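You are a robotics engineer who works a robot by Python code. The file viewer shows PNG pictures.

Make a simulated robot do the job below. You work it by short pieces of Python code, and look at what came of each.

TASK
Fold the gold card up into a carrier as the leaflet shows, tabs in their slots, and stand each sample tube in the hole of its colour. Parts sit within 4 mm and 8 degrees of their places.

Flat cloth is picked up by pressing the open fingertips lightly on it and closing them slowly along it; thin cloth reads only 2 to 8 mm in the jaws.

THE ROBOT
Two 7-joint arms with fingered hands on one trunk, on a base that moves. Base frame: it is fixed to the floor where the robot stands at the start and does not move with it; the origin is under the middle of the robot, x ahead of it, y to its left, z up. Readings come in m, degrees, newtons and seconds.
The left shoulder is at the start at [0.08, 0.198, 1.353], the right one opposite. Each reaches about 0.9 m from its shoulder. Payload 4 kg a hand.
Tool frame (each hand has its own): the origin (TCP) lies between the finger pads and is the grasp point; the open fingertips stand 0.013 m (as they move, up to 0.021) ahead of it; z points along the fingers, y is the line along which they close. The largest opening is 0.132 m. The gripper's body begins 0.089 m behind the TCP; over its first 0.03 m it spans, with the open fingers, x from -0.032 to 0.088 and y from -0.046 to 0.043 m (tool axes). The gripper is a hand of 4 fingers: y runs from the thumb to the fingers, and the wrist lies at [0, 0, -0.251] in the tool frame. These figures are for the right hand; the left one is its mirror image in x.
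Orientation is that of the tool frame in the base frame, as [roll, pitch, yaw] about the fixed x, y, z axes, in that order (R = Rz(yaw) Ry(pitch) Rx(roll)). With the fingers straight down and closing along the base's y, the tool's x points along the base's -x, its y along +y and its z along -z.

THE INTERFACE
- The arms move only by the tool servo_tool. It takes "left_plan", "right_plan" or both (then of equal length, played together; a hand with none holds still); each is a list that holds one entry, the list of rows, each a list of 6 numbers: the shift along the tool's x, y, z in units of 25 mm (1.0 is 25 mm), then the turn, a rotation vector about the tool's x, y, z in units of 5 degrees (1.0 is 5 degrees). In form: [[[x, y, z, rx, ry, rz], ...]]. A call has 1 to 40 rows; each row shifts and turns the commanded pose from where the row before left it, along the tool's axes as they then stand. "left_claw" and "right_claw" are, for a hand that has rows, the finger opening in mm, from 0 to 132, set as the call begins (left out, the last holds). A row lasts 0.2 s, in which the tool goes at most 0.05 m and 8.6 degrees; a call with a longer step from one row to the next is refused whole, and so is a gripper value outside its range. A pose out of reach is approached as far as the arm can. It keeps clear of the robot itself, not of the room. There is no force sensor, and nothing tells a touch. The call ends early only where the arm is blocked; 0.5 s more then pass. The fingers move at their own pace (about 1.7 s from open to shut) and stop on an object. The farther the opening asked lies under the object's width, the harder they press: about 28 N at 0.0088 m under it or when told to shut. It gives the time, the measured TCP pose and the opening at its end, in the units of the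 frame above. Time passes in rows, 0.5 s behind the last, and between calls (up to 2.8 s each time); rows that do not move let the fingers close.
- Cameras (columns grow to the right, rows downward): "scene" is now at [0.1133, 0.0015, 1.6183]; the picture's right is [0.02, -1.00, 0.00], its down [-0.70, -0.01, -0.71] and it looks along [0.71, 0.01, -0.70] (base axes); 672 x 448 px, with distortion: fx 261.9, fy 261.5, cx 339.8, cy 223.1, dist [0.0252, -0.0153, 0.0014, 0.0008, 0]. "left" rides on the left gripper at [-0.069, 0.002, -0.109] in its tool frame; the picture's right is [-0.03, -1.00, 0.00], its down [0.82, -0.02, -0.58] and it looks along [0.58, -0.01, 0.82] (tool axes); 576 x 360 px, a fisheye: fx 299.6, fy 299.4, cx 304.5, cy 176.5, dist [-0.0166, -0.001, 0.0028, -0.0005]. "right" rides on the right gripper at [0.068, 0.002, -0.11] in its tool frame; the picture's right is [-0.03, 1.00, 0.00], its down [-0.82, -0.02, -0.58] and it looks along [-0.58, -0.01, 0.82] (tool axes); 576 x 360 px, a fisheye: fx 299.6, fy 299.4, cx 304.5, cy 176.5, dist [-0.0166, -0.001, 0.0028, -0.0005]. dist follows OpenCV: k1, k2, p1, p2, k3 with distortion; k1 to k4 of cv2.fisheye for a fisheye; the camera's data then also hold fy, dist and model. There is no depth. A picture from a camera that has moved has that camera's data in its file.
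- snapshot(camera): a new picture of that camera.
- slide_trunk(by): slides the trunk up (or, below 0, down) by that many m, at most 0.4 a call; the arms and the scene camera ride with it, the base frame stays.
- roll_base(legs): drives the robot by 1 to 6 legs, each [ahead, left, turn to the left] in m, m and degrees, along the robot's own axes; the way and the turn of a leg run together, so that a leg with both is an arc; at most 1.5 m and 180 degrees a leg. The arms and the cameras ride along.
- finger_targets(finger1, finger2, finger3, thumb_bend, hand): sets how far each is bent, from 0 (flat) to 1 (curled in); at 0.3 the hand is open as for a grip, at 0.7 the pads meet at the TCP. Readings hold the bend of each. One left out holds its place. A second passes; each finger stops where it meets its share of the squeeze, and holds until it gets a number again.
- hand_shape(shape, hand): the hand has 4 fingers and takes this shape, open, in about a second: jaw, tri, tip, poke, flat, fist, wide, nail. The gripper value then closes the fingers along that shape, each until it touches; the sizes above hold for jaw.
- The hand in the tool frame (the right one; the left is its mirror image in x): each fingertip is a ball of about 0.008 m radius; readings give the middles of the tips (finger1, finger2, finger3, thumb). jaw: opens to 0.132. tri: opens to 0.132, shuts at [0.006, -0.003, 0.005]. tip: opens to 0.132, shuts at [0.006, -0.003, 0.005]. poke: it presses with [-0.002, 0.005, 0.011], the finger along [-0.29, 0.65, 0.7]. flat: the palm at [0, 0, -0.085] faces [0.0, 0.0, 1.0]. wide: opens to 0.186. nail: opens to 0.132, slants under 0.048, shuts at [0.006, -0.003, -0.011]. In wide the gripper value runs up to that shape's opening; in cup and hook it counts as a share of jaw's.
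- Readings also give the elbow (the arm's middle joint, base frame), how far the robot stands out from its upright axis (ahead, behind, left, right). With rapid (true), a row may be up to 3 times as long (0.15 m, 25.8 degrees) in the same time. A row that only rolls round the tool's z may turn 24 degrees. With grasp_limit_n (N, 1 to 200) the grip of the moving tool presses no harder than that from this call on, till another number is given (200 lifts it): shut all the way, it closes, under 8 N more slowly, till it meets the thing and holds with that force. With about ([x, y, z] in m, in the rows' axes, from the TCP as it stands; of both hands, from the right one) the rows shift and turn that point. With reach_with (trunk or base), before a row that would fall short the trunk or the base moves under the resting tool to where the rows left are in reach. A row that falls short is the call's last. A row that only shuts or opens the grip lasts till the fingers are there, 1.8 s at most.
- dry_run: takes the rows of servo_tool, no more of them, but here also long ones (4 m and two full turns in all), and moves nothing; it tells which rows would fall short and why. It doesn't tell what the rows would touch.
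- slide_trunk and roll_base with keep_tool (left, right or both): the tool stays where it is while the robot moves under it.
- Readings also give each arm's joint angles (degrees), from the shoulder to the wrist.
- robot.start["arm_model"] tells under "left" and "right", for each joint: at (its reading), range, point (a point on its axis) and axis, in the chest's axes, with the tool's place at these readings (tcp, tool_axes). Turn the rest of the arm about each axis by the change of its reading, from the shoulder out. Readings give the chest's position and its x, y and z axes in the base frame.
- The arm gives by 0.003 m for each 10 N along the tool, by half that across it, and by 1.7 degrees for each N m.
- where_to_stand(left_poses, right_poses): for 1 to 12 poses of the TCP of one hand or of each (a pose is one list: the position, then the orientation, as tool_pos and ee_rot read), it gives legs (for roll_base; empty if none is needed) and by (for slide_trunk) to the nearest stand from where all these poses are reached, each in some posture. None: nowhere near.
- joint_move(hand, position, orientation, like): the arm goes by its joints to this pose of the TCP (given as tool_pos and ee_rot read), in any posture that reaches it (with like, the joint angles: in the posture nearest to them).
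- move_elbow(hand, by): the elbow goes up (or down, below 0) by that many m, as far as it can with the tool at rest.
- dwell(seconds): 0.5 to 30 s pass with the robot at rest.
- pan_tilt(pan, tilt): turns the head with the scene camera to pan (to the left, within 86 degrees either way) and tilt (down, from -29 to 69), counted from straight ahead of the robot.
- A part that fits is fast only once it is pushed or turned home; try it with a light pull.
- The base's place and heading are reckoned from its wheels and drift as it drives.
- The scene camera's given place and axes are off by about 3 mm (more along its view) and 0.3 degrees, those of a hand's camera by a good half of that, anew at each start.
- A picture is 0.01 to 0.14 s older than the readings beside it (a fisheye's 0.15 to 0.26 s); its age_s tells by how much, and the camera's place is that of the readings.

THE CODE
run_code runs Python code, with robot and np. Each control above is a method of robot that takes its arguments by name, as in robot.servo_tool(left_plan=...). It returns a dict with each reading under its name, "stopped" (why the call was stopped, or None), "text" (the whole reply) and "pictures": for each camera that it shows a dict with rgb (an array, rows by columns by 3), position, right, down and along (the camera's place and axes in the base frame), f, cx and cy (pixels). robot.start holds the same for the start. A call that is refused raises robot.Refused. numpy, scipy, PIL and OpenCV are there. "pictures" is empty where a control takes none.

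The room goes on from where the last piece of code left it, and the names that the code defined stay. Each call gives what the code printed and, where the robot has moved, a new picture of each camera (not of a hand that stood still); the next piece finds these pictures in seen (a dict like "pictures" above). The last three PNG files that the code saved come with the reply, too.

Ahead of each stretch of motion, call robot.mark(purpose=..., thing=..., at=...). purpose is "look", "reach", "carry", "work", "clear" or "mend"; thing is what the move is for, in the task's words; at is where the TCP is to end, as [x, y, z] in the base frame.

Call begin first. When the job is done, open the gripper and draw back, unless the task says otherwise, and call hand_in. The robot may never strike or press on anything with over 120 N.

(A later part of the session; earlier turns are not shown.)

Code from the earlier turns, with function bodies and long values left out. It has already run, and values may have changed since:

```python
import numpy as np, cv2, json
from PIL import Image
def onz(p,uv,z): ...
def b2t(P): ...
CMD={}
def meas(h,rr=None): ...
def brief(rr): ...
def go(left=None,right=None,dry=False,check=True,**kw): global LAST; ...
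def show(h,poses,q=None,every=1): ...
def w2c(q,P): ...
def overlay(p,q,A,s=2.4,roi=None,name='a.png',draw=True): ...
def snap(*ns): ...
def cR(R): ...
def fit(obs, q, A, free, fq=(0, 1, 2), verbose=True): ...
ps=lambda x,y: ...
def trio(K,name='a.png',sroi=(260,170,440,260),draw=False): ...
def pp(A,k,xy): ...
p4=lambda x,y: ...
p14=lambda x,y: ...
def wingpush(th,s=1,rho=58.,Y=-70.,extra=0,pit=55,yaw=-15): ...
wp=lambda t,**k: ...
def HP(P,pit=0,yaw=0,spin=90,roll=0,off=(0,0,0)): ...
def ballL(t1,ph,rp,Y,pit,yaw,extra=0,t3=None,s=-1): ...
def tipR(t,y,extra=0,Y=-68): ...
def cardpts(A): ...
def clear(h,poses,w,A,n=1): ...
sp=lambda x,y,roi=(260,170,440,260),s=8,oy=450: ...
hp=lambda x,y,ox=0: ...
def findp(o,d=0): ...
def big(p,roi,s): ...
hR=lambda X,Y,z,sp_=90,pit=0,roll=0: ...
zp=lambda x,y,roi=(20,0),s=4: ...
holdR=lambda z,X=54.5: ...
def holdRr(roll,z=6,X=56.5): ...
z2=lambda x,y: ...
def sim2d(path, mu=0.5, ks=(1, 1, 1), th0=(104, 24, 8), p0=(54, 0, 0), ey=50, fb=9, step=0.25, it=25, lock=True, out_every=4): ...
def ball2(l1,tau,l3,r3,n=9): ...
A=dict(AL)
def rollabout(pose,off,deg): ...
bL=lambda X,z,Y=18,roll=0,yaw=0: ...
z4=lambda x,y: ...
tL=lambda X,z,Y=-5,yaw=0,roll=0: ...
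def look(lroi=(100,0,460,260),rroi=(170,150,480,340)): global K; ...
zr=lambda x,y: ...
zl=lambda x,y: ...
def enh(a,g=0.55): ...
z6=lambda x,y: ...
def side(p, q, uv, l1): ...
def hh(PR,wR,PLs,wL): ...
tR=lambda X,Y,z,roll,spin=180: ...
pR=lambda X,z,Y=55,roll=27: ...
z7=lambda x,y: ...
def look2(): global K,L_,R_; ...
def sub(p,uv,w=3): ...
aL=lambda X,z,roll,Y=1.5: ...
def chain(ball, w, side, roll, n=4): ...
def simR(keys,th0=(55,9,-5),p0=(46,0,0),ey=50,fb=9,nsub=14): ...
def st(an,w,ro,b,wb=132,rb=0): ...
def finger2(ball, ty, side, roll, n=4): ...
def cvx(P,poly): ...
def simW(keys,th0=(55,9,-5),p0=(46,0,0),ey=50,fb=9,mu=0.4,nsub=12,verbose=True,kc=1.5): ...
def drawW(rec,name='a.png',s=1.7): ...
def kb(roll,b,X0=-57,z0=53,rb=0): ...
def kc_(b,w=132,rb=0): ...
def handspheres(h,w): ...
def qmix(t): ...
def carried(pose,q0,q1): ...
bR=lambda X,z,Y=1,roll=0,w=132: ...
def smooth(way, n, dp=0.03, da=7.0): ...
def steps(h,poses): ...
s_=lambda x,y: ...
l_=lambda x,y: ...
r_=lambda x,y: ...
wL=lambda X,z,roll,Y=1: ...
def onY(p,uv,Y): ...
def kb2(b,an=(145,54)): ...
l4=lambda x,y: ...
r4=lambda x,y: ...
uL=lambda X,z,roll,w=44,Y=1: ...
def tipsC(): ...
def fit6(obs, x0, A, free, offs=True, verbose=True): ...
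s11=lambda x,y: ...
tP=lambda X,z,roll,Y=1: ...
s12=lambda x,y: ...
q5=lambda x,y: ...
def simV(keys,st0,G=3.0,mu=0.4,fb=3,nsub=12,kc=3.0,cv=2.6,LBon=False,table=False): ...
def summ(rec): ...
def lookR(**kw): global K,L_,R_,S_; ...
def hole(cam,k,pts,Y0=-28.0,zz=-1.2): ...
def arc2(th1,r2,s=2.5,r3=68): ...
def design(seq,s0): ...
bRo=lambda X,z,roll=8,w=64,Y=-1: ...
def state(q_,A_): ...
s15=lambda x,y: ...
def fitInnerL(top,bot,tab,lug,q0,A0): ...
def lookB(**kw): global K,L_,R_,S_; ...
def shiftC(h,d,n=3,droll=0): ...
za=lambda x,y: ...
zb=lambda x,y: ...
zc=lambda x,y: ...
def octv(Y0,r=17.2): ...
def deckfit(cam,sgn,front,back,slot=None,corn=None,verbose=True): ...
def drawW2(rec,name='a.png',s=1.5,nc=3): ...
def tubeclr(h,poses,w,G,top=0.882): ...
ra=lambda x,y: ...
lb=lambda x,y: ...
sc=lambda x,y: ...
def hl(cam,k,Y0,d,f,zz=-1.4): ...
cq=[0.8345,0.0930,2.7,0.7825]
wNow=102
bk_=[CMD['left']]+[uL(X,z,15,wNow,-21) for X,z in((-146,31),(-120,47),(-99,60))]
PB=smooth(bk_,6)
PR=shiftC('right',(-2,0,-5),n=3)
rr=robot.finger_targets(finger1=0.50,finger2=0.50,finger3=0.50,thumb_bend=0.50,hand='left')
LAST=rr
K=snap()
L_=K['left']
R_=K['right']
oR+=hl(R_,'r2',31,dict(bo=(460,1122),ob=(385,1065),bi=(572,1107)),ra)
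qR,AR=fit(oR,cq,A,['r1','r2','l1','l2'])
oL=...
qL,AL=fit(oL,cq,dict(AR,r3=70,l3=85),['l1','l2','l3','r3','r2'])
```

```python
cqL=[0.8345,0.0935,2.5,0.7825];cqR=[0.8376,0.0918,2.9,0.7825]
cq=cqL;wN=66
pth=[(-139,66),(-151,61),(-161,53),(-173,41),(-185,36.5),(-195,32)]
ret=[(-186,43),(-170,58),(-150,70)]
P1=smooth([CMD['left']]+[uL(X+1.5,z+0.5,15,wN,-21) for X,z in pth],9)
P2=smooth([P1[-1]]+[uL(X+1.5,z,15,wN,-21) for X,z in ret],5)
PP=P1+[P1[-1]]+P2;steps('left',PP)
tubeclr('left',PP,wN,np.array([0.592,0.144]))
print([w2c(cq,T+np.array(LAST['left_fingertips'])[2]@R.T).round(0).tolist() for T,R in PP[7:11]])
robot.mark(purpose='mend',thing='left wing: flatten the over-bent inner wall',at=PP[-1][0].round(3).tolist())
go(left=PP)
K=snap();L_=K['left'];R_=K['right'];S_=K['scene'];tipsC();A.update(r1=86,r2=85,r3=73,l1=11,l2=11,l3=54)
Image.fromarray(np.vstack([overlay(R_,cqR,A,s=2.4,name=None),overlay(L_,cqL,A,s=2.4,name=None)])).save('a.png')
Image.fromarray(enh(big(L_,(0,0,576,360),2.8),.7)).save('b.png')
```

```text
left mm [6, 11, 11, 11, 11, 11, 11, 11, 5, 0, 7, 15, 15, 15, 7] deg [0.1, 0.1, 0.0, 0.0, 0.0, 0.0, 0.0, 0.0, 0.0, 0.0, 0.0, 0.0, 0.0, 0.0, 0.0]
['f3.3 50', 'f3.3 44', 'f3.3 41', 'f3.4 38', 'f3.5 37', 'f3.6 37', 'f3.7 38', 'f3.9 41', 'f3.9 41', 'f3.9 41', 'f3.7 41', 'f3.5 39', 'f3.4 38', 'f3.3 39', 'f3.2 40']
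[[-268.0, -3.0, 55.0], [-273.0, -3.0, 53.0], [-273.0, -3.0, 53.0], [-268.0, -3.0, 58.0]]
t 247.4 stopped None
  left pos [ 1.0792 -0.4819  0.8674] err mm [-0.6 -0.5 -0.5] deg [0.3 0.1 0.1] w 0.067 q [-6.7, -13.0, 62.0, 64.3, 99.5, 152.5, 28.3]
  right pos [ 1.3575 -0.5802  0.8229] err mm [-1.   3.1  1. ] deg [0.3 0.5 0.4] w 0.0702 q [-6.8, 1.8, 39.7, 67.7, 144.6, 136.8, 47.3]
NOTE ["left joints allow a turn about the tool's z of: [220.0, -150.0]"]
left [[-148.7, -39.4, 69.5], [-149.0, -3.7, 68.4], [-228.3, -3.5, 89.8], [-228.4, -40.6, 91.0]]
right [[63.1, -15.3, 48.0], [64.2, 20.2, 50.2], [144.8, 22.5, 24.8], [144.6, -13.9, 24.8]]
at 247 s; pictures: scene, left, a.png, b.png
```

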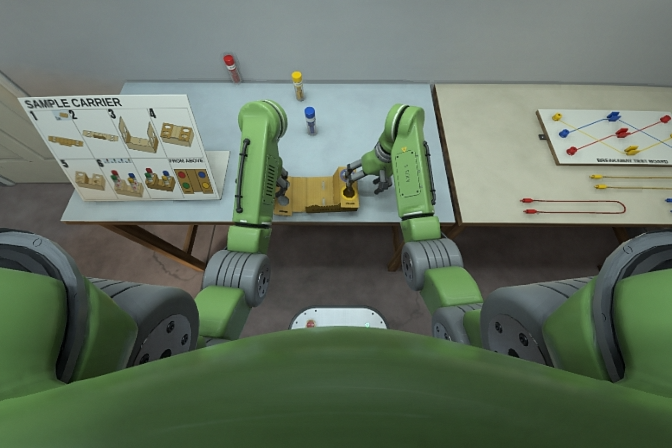

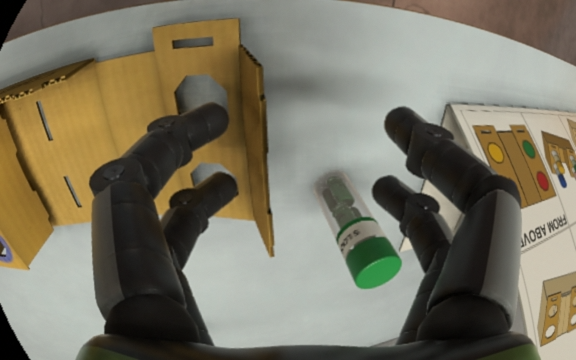

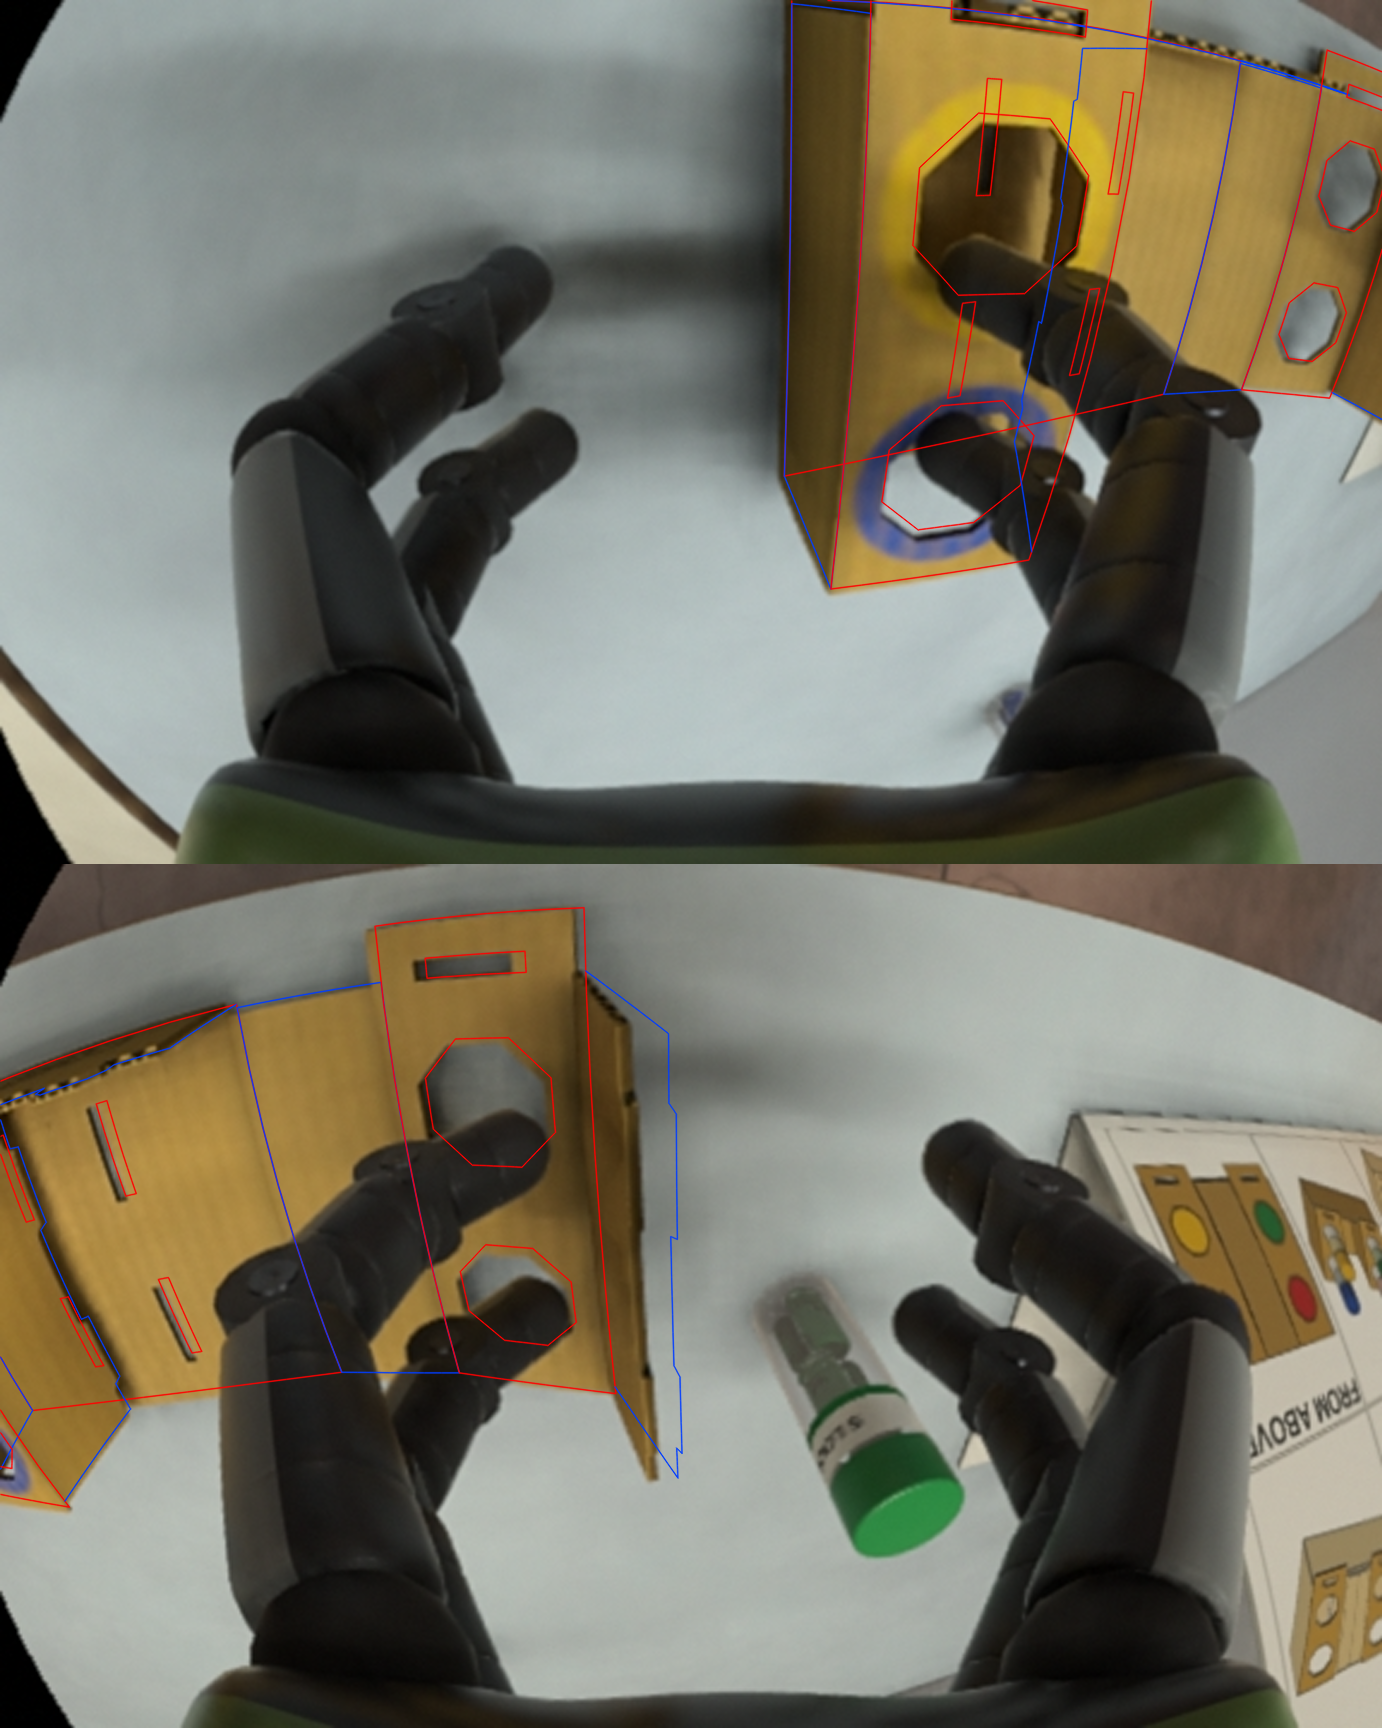

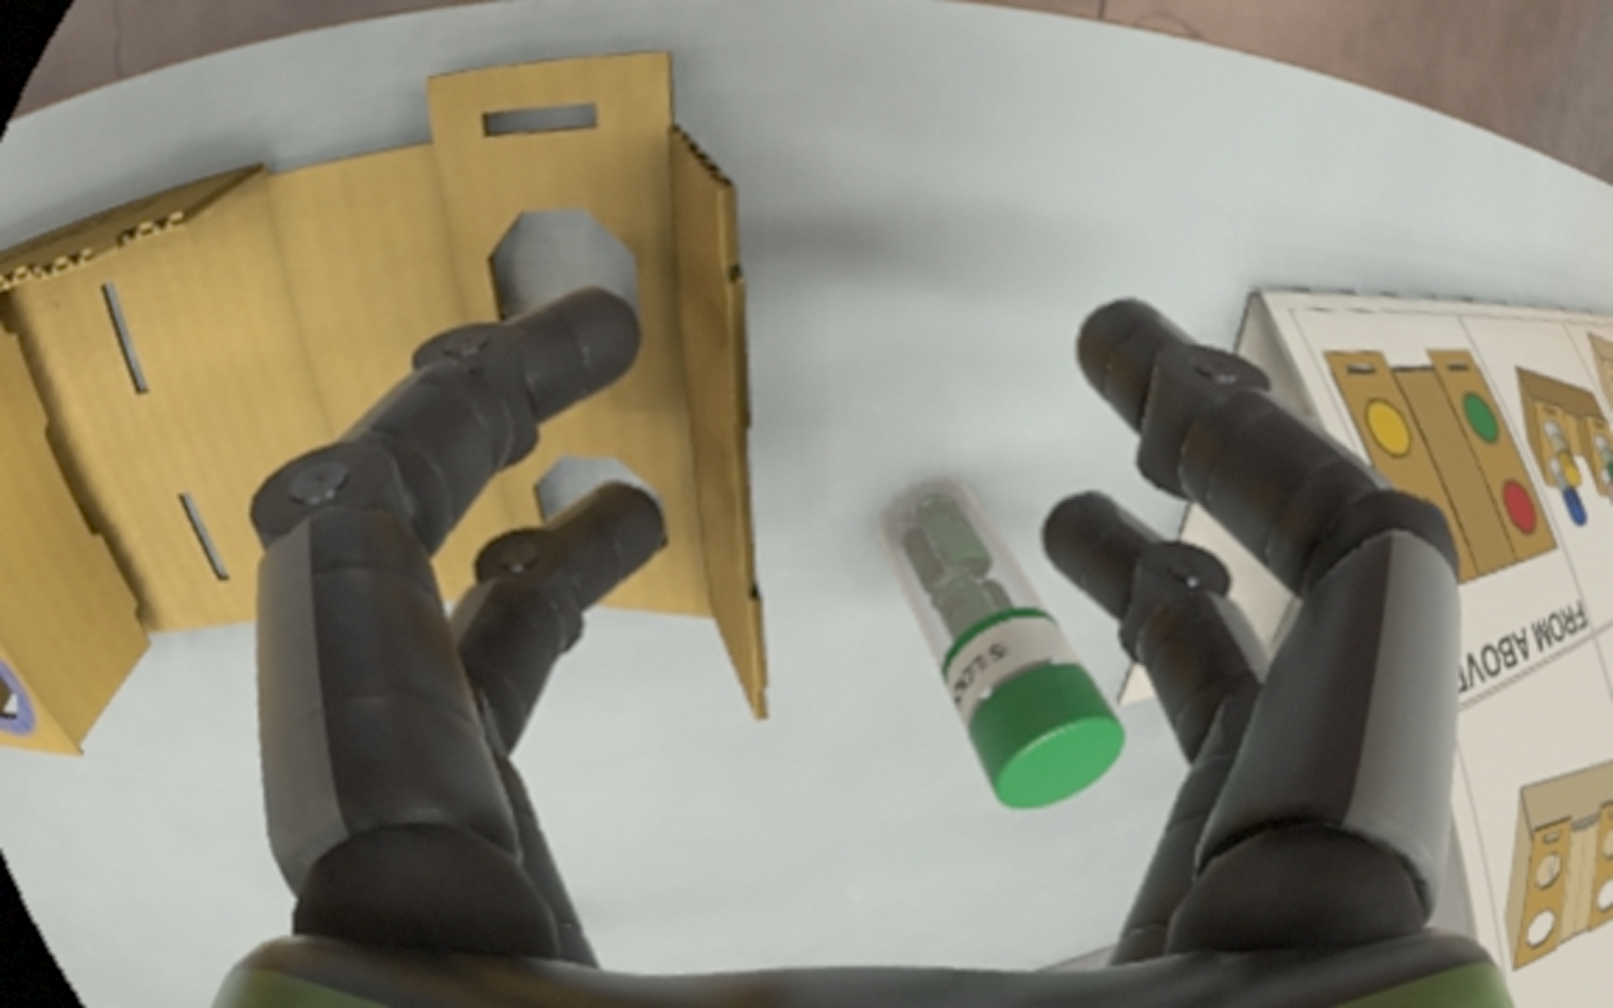

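```python
oL=[(L_,'base',(-77,-62.5,1.4),l_(270,174)),(L_,'l2',(0,-77,1.4),l_(428,77)),(L_,'l2',(53.7,-77,1.4),l_(669,53)),(L_,'l1',(44.3,-62.5,1.4),l_(432,143)),
 (L_,'base',(-21.8,-46.5,1.4),l_(101,287)),(L_,'base',(-26.2,-46.5,1.4),l_(113,283)),(L_,'base',(-26.2,-15.5,1.4),l_(148,390)),(L_,'base',(-26.2,46.5,1.4),l_(230,577)),(L_,'base',(-21.8,15.5,1.4),l_(179,495)),
 (L_,'l2',(52.3,63.5,1.4),l_(712,617)),(L_,'l3',(43.5,61,0),l_(762,717)),(L_,'l3',(43.5,-60,0),l_(728,184))]
qL,AL=fit(oL,cqL,dict(A,l3=63),['l1','l2','l3']);A.update({k:AL[k] for k in('l1','l2','l3')})
cq=cqL=[0.836,0.0935,2.5,0.7825]
T0,R0=CMD['left']
way=[CMD['left'],uL(-85,76,14,132,-18),uL(-45,84,11,132,10),uL(-5,82,7,132,52),uL(25,76,4,132,70),uL(37,69,3,132,71)]
PA=smooth(way,10);steps('left',PA)
clear('left',PA,132,A,n=2);hh([meas('right')]*10,70,PA,132);tubeclr('left',PA,132,np.array([0.592,0.144]));tubeclr('left',PA,132,np.array([0.770,0.335]))
show('left',PA,every=3);go(left=PA,dry=True);
```

```text
[0.8367 0.0949 2.8186 0.7825] {'e': 89.0, 'r1': 86.0, 'r2': 85.0, 'r3': 73.0, 'l1': 8.7, 'l2': 10.0, 'l3': 64.9} res [[-1.7, 0.3], [-1.1, 0.1], [0.4, -0.4], [0.5, -0.3], [0.9, 0.4], [1.0, 0.4], [1.2, 0.7], [-0.1, -0.7], [-0.2, -1.2], [-1.6, -2.4], [-0.3, 1.2], [0.4, 0.0]]
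left mm [12, 21, 21, 22, 21, 22, 21, 21, 21, 11] deg [0.3, 0.6, 1.2, 1.3, 1.4, 1.5, 1.5, 1.7, 1.7, 0.7]
0:f1.0/e 37,f2.0/l2 52 | 1:f1.0/e 35,th.0/l3 60 | 2:f1.0/e 40,th.0/l3 48 | 3:f3.0/l3 38,th.0/l3 38 | 4:f3.0/l3 32,th.0/l3 35 | 5:th.0/l3 28,f3.0/l3 29 | 6:th.0/l3 29,f3.0/l3 33 | 7:f1.0/r2 23,f2.0/r2 27 | 8:f1.0/r2 13,f2.0/r2 25 | 9:f1.0/r2 9,f2.0/r2 22
0:f1.4/f2.2 155 | 1:f1.4/f2.0 136 | 2:f2.4/f2.0 118 | 3:f2.4/f2.0 100 | 4:f2.4/f2.0 85 | 5:f2.4/f1.0 70 | 6:f2.4/f1.0 56 | 7:f2.4/f1.0 42 | 8:f2.4/f1.0 31 | 9:f2.4/f1.0 25
['f3.0 41', 'f3.0 40', 'f3.0 36', 'f3.0 36', 'f3.0 41', 'f3.0 49', 'f3.0 63', 'th.0 81', 'th.0 97', 'th.0 106']
['f2.5 227', 'f2.4 221', 'f2.4 210', 'f2.4 196', 'f2.4 182', 'f2.4 167', 'f2.5 155', 'f2.6 148', 'f3.6 138', 'f3.6 134']
[0.659 0.064 0.873] [ -8. -13.  64.  63.  99. 154.  28.] 0.0002 [ 0.68 -0.23  1.03] [0.72 0.07 1.12]
[0.712 0.092 0.885] [-13.  -4.  62.  56. 100. 156.  32.] 0.0 [ 0.7  -0.19  1.04] [0.76 0.09 1.13]
[0.754 0.14  0.879] [-14.  14.  43.  56. 109. 152.  40.] 0.0 [ 0.72 -0.15  1.05] [0.79 0.14 1.13]
[0.796 0.163 0.86 ] [-16.  24.  28.  58. 120. 144.  50.] 0.0 [ 0.73 -0.12  1.04] [0.81 0.16 1.11]
every row is in reach
left fingertips at the last pose, as now bent (base frame): [[1.285, -0.492, 0.852], [1.299, -0.46, 0.851], [1.225, -0.426, 0.856], [1.209, -0.46, 0.857]]
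at 247 s; pictures: scene
```

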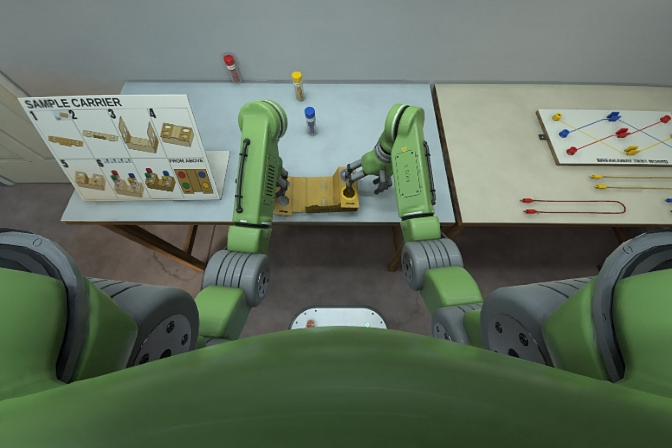

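```python
robot.mark(purpose='mend',thing='right deck: hold it down',at=PA[-1][0].round(3).tolist())
go(left=PA,left_claw=132)
K=snap();L_=K['left'];R_=K['right'];S_=K['scene'];tipsC();print(LAST['left_fingertips'],LAST['left_shape'])
Image.fromarray(np.vstack([overlay(R_,cqR,A,s=2.4,name=None),overlay(L_,cqL,A,s=2.4,name=None)])).save('a.png')
```

```text
t 250.0 stopped None
  left pos [ 1.2557 -0.4616  0.8577] err mm [-0.1 -1.7 -2.7] deg [0.  0.1 0.3] w 0.1319 q [-16.0, 21.8, 32.6, 54.3, 121.9, 141.4, 52.5]
  right pos [ 1.3569 -0.5798  0.8234] err mm [-1.6  3.5  1.5] deg [0.3 0.4 0.4] w 0.0702 q [-6.9, 2.6, 37.5, 69.3, 144.2, 137.4, 47.1]
NOTE ["left joints allow a turn about the tool's z of: [240.0, -130.0]"]
left [[38.0, 52.2, 65.8], [37.0, 88.1, 65.1], [-111.7, 87.3, 72.8], [-110.3, 49.5, 74.4]]
right [[60.8, -15.1, 48.5], [61.9, 20.3, 50.7], [142.6, 22.7, 25.4], [142.4, -13.7, 25.4]]
[[-0.0176, 0.0744, 0.0054], [0.0183, 0.0736, 0.0061], [0.0184, -0.0753, 0.0065], [-0.0194, -0.0742, 0.0048]] wide
at 250 s; pictures: scene, left, a.png
```

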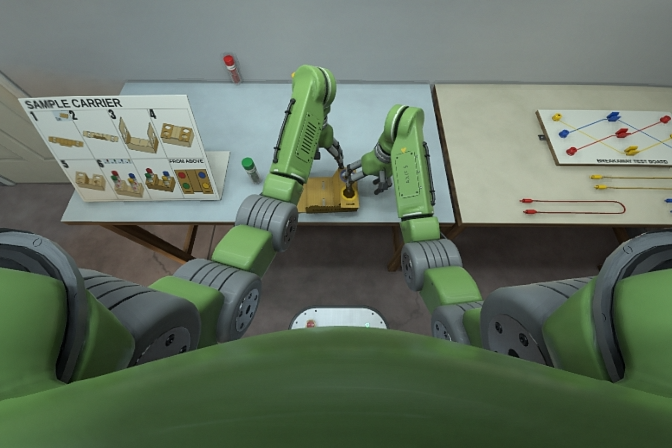

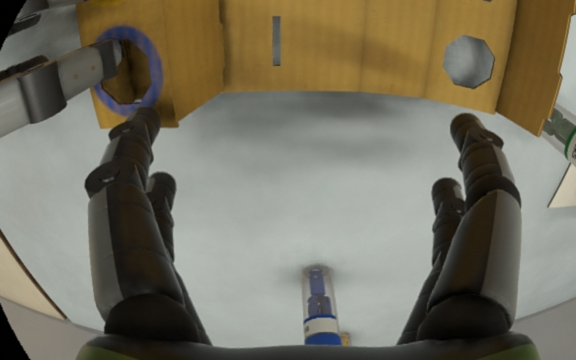

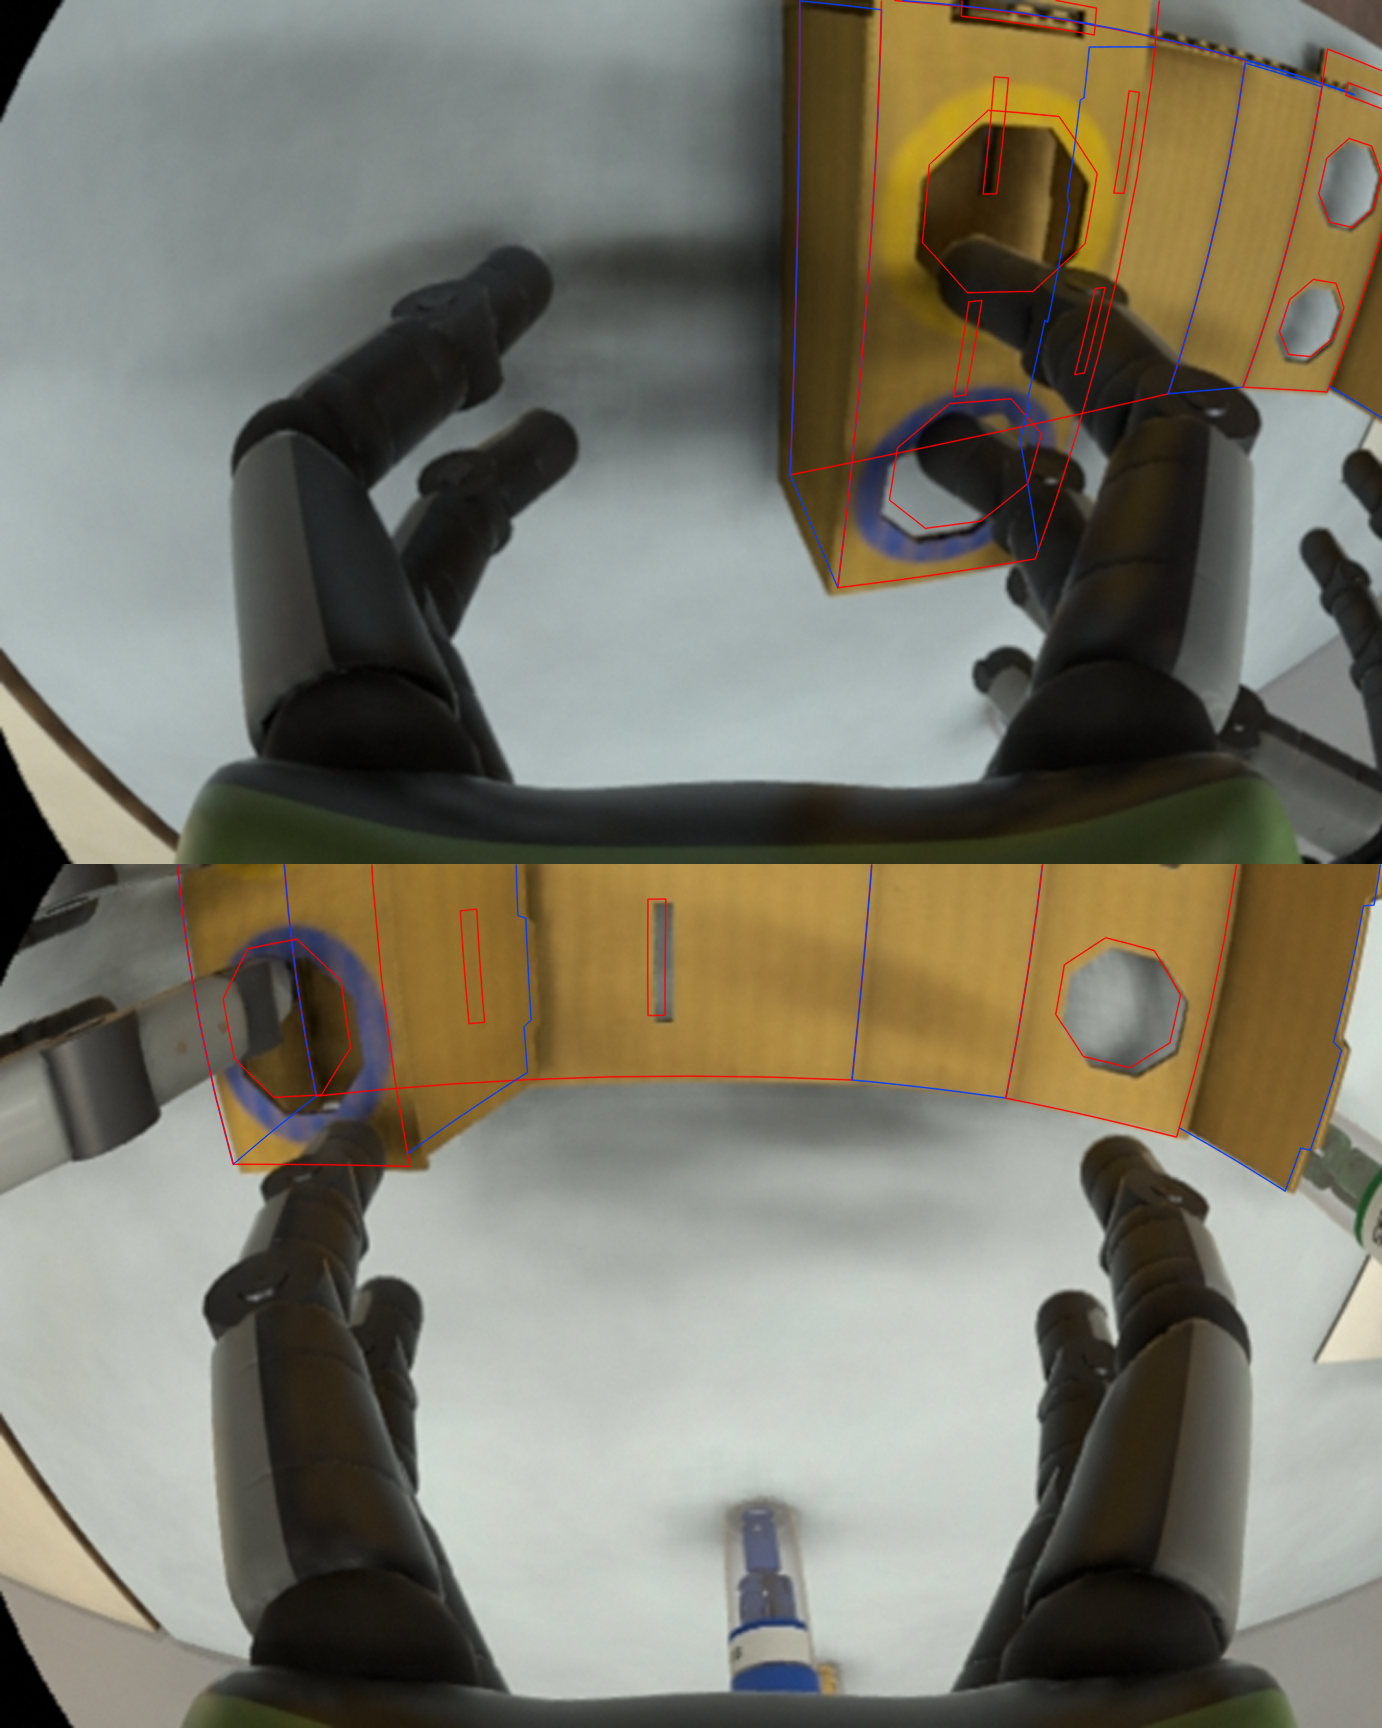

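```python
cq=cqL
PD=[uL(X,z,3,132,Y) for X,z,Y in((34.5,66.5,72.5),(31.5,62,74),(30,58.5,74),(28.5,55.5,74),(27.5,53.5,74))]
PR=[CMD['right']]*2+shiftC('right',(-2.5,0,0),n=3)
robot.mark(purpose='mend',thing='right deck: hold it down',at=PD[-1][0].round(3).tolist())
go(left=PD,right=PR)
K=snap();L_=K['left'];R_=K['right'];S_=K['scene'];tipsC();A.update(r1=90,r2=89,r3=72)
Image.fromarray(np.vstack([overlay(R_,cqR,A,s=2.4,name=None),overlay(L_,cqL,A,s=2.4,name=None)])).save('a.png')
Image.fromarray(enh(big(R_,(290,0,576,260),5),.7)).save('c.png')
```

```text
t 251.5 stopped None
  left pos [ 1.2475 -0.4532  0.8441] err mm [-0.9  0.1 -0.8] deg [-0.  -0.   0.4] w 0.1313 q [-14.7, 22.2, 30.0, 54.9, 124.6, 138.1, 53.8]
  right pos [ 1.3549 -0.5801  0.8227] err mm [-1.3  2.2  0.8] deg [0.2 0.4 0.4] w 0.0696 q [-7.3, 2.8, 37.3, 69.3, 144.2, 137.1, 47.5]
NOTE ["left joints allow a turn about the tool's z of: [240.0, -120.0]", "right joints allow a turn about the tool's z of: [130.0, -230.0]"]
left [[27.1, 56.5, 52.3], [26.1, 92.4, 51.7], [-122.6, 91.6, 59.0], [-121.2, 53.8, 60.7]]
right [[59.6, -17.2, 47.9], [60.2, 19.3, 49.9], [140.9, 21.6, 24.7], [140.8, -14.8, 24.8]]
at 251 s; pictures: scene, left, a.png, c.png
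```

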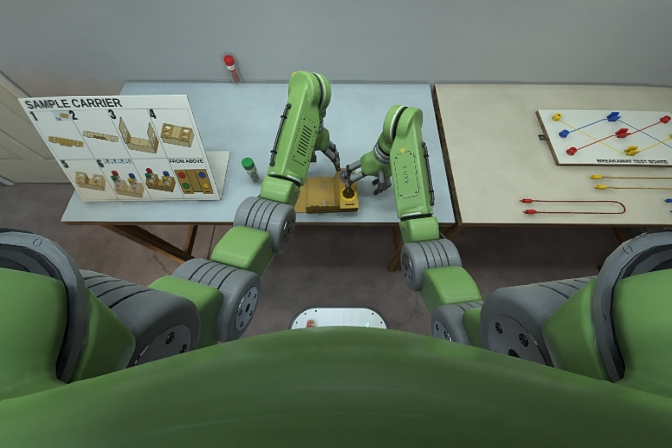

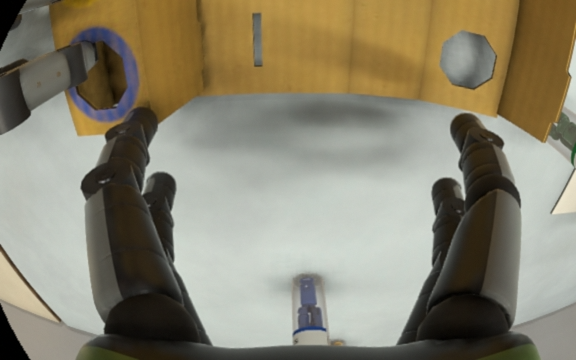

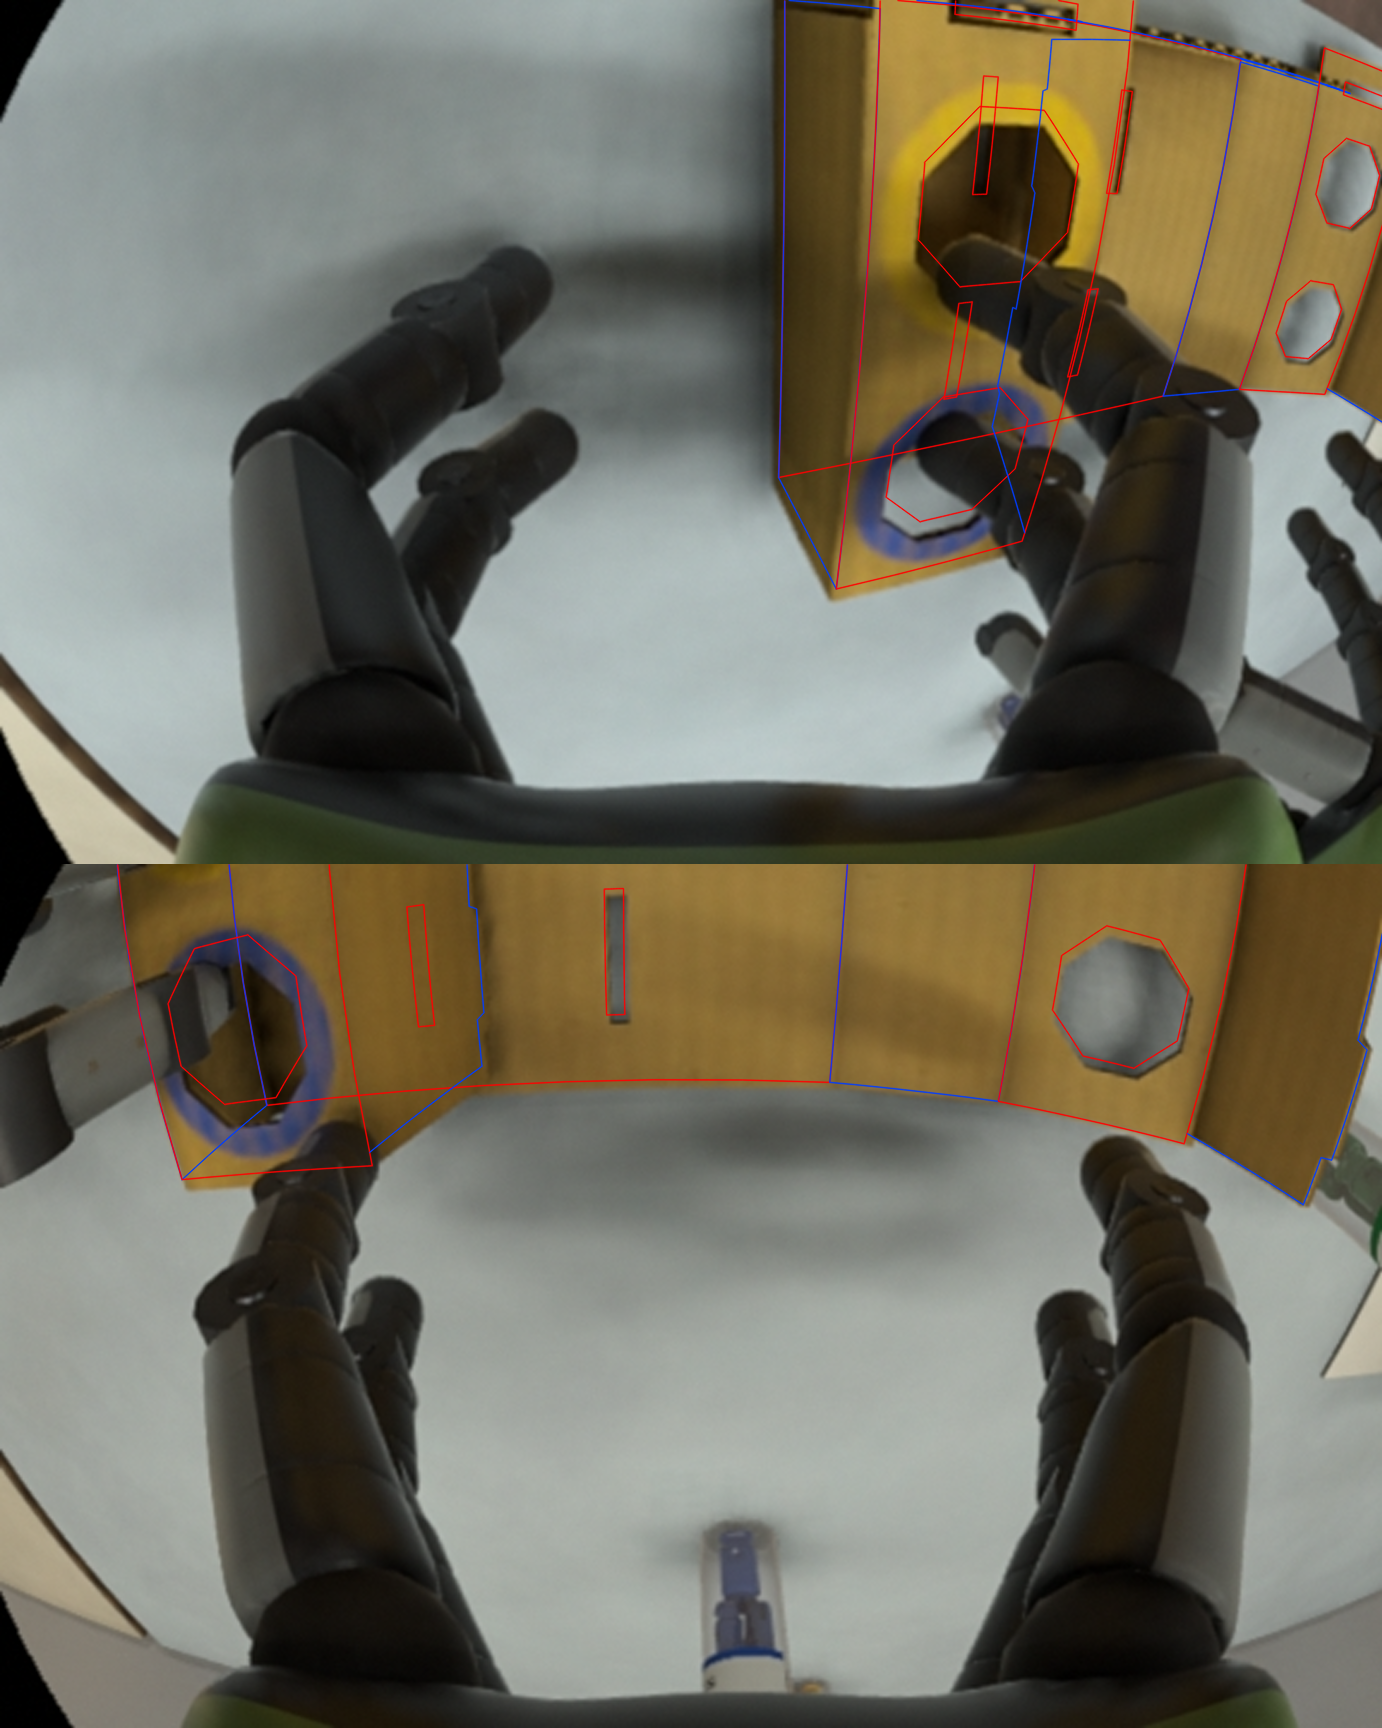

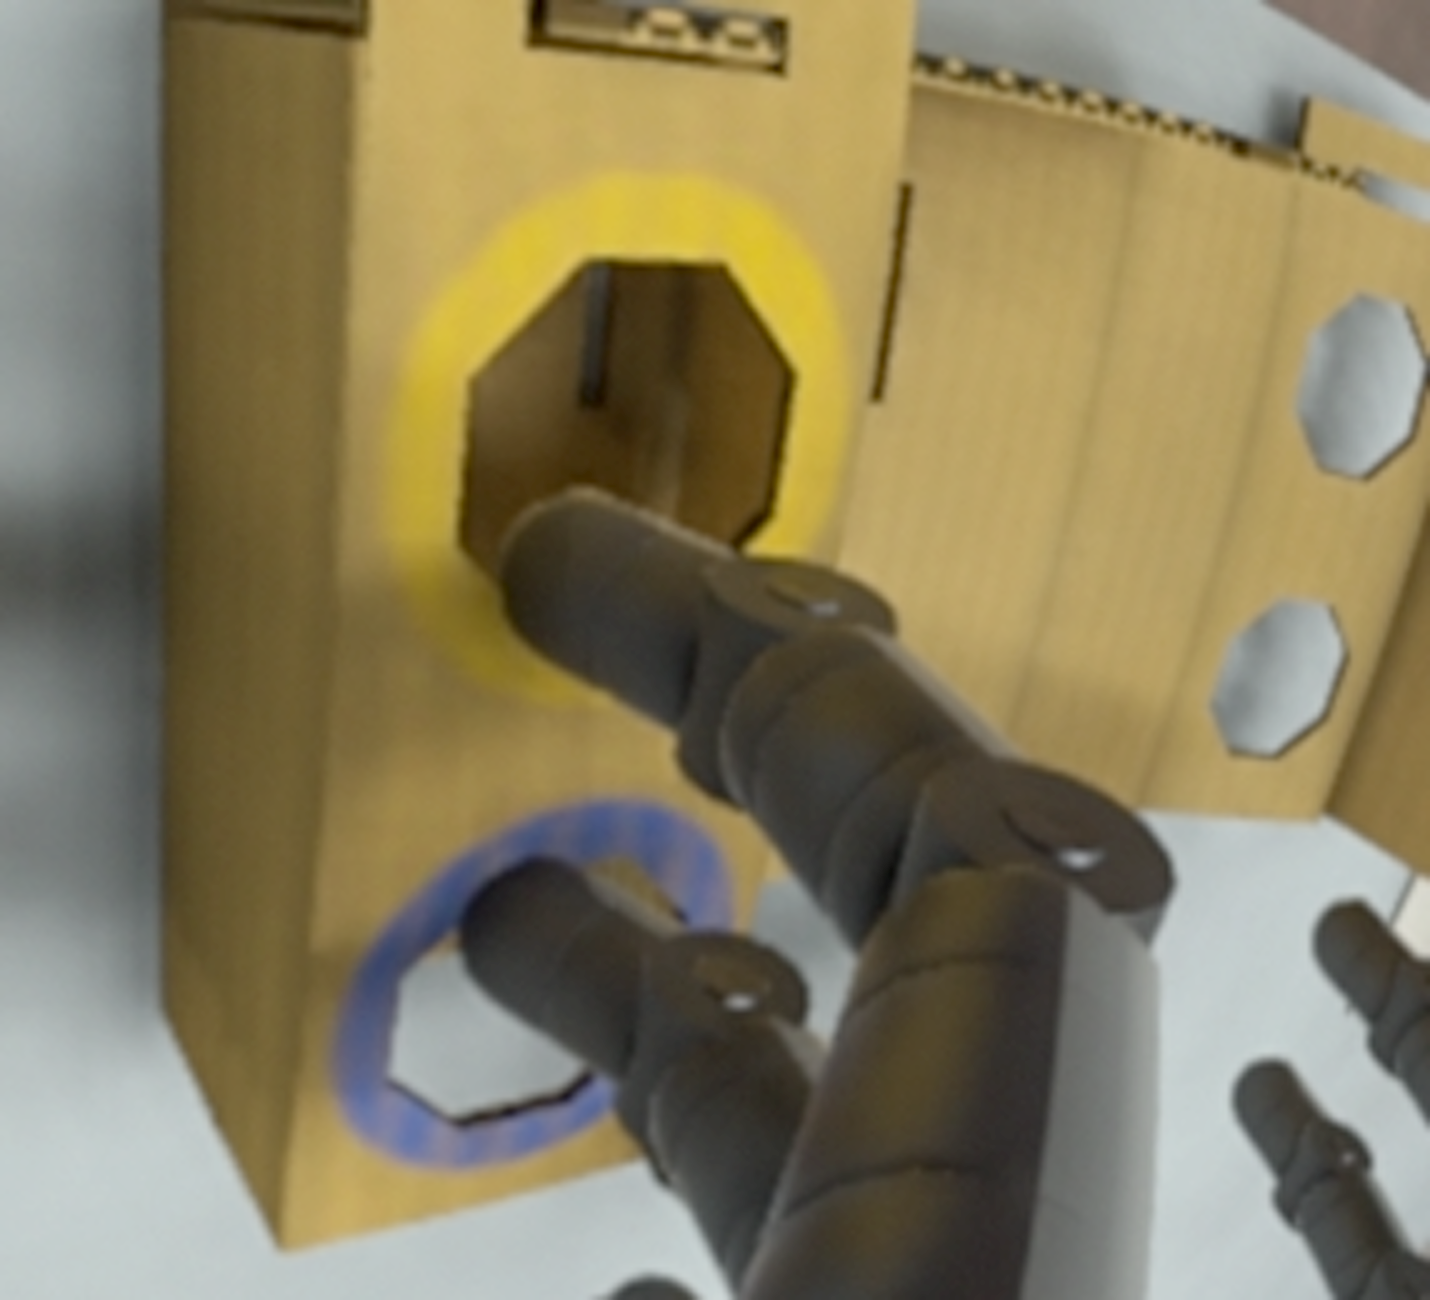

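```python
cq=cqR;wR=66
b0=w2c(cq,CMD['right'][0]+CMD['right'][1]@np.array([0,(wR/2+8)/1000,0.005]))[0] if w2c(cq,CMD['right'][0]).ndim>1 else w2c(cq,CMD['right'][0]+CMD['right'][1]@np.array([0,(wR/2+8)/1000,0.005]))
print(b0)
way=[CMD['right']]+[bR(X,z,Y=1,roll=15,w=wR) for X,z in((b0[0]-0.5,54),(56,62),(46,66),(35,64),(32,58))]
PU=smooth(way,8)+[bR(32,55,Y=1,roll=15,w=wR)];steps('right',PU)
hh(PU,wR,[meas('left')],132)
robot.mark(purpose='mend',thing='right deck: hold it down on its inner strip',at=PU[-1][0].round(3).tolist())
go(right=PU)
tipsC()
K=snap();L_=K['left'];R_=K['right'];S_=K['scene']
Image.fromarray(np.vstack([overlay(R_,cqR,A,s=2.4,name=None),overlay(L_,cqL,A,s=2.4,name=None)])).save('a.png')
Image.fromarray(enh(big(R_,(0,0,576,360),2.8),.7)).save('c.png')
```

```text
[62.7695  1.6456 45.1812]
right mm [4, 6, 7, 7, 7, 7, 6, 4, 3] deg [0.0, 0.0, 0.0, 0.0, 0.0, 0.0, 0.0, 0.0, 0.0]
0:f2.1/f1.0 37 | 1:f2.0/f1.0 37 | 2:f2.0/f1.1 35 | 3:f2.0/f1.1 31 | 4:f2.0/f1.2 28 | 5:f2.3/f1.4 24 | 6:f2.3/f1.4 22 | 7:f2.4/f1.4 22 | 8:f2.4/f1.4 22
t 253.7 stopped None
  left pos [ 1.2478 -0.4532  0.8445] err mm [-0.6  0.1 -0.4] deg [-0.  -0.   0.3] w 0.1311 q [-14.8, 22.1, 30.1, 54.9, 124.4, 138.2, 53.8]
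  right pos [ 1.3273 -0.5683  0.8313] err mm [-0.5  2.2 -0.4] deg [-0.2  0.2  0.2] w 0.067 q [-11.4, 3.8, 37.3, 69.7, 143.3, 137.9, 51.2]
NOTE ["right joints allow a turn about the tool's z of: [120.0, -230.0]"]
left [[26.3, 58.1, 52.7], [25.5, 94.0, 52.1], [-123.2, 94.5, 59.4], [-122.1, 56.7, 61.1]]
right [[30.5, -16.1, 55.7], [29.3, 21.1, 58.2], [109.7, 21.8, 33.4], [109.1, -14.6, 33.7]]
at 254 s; pictures: scene, right, a.png, c.png
```

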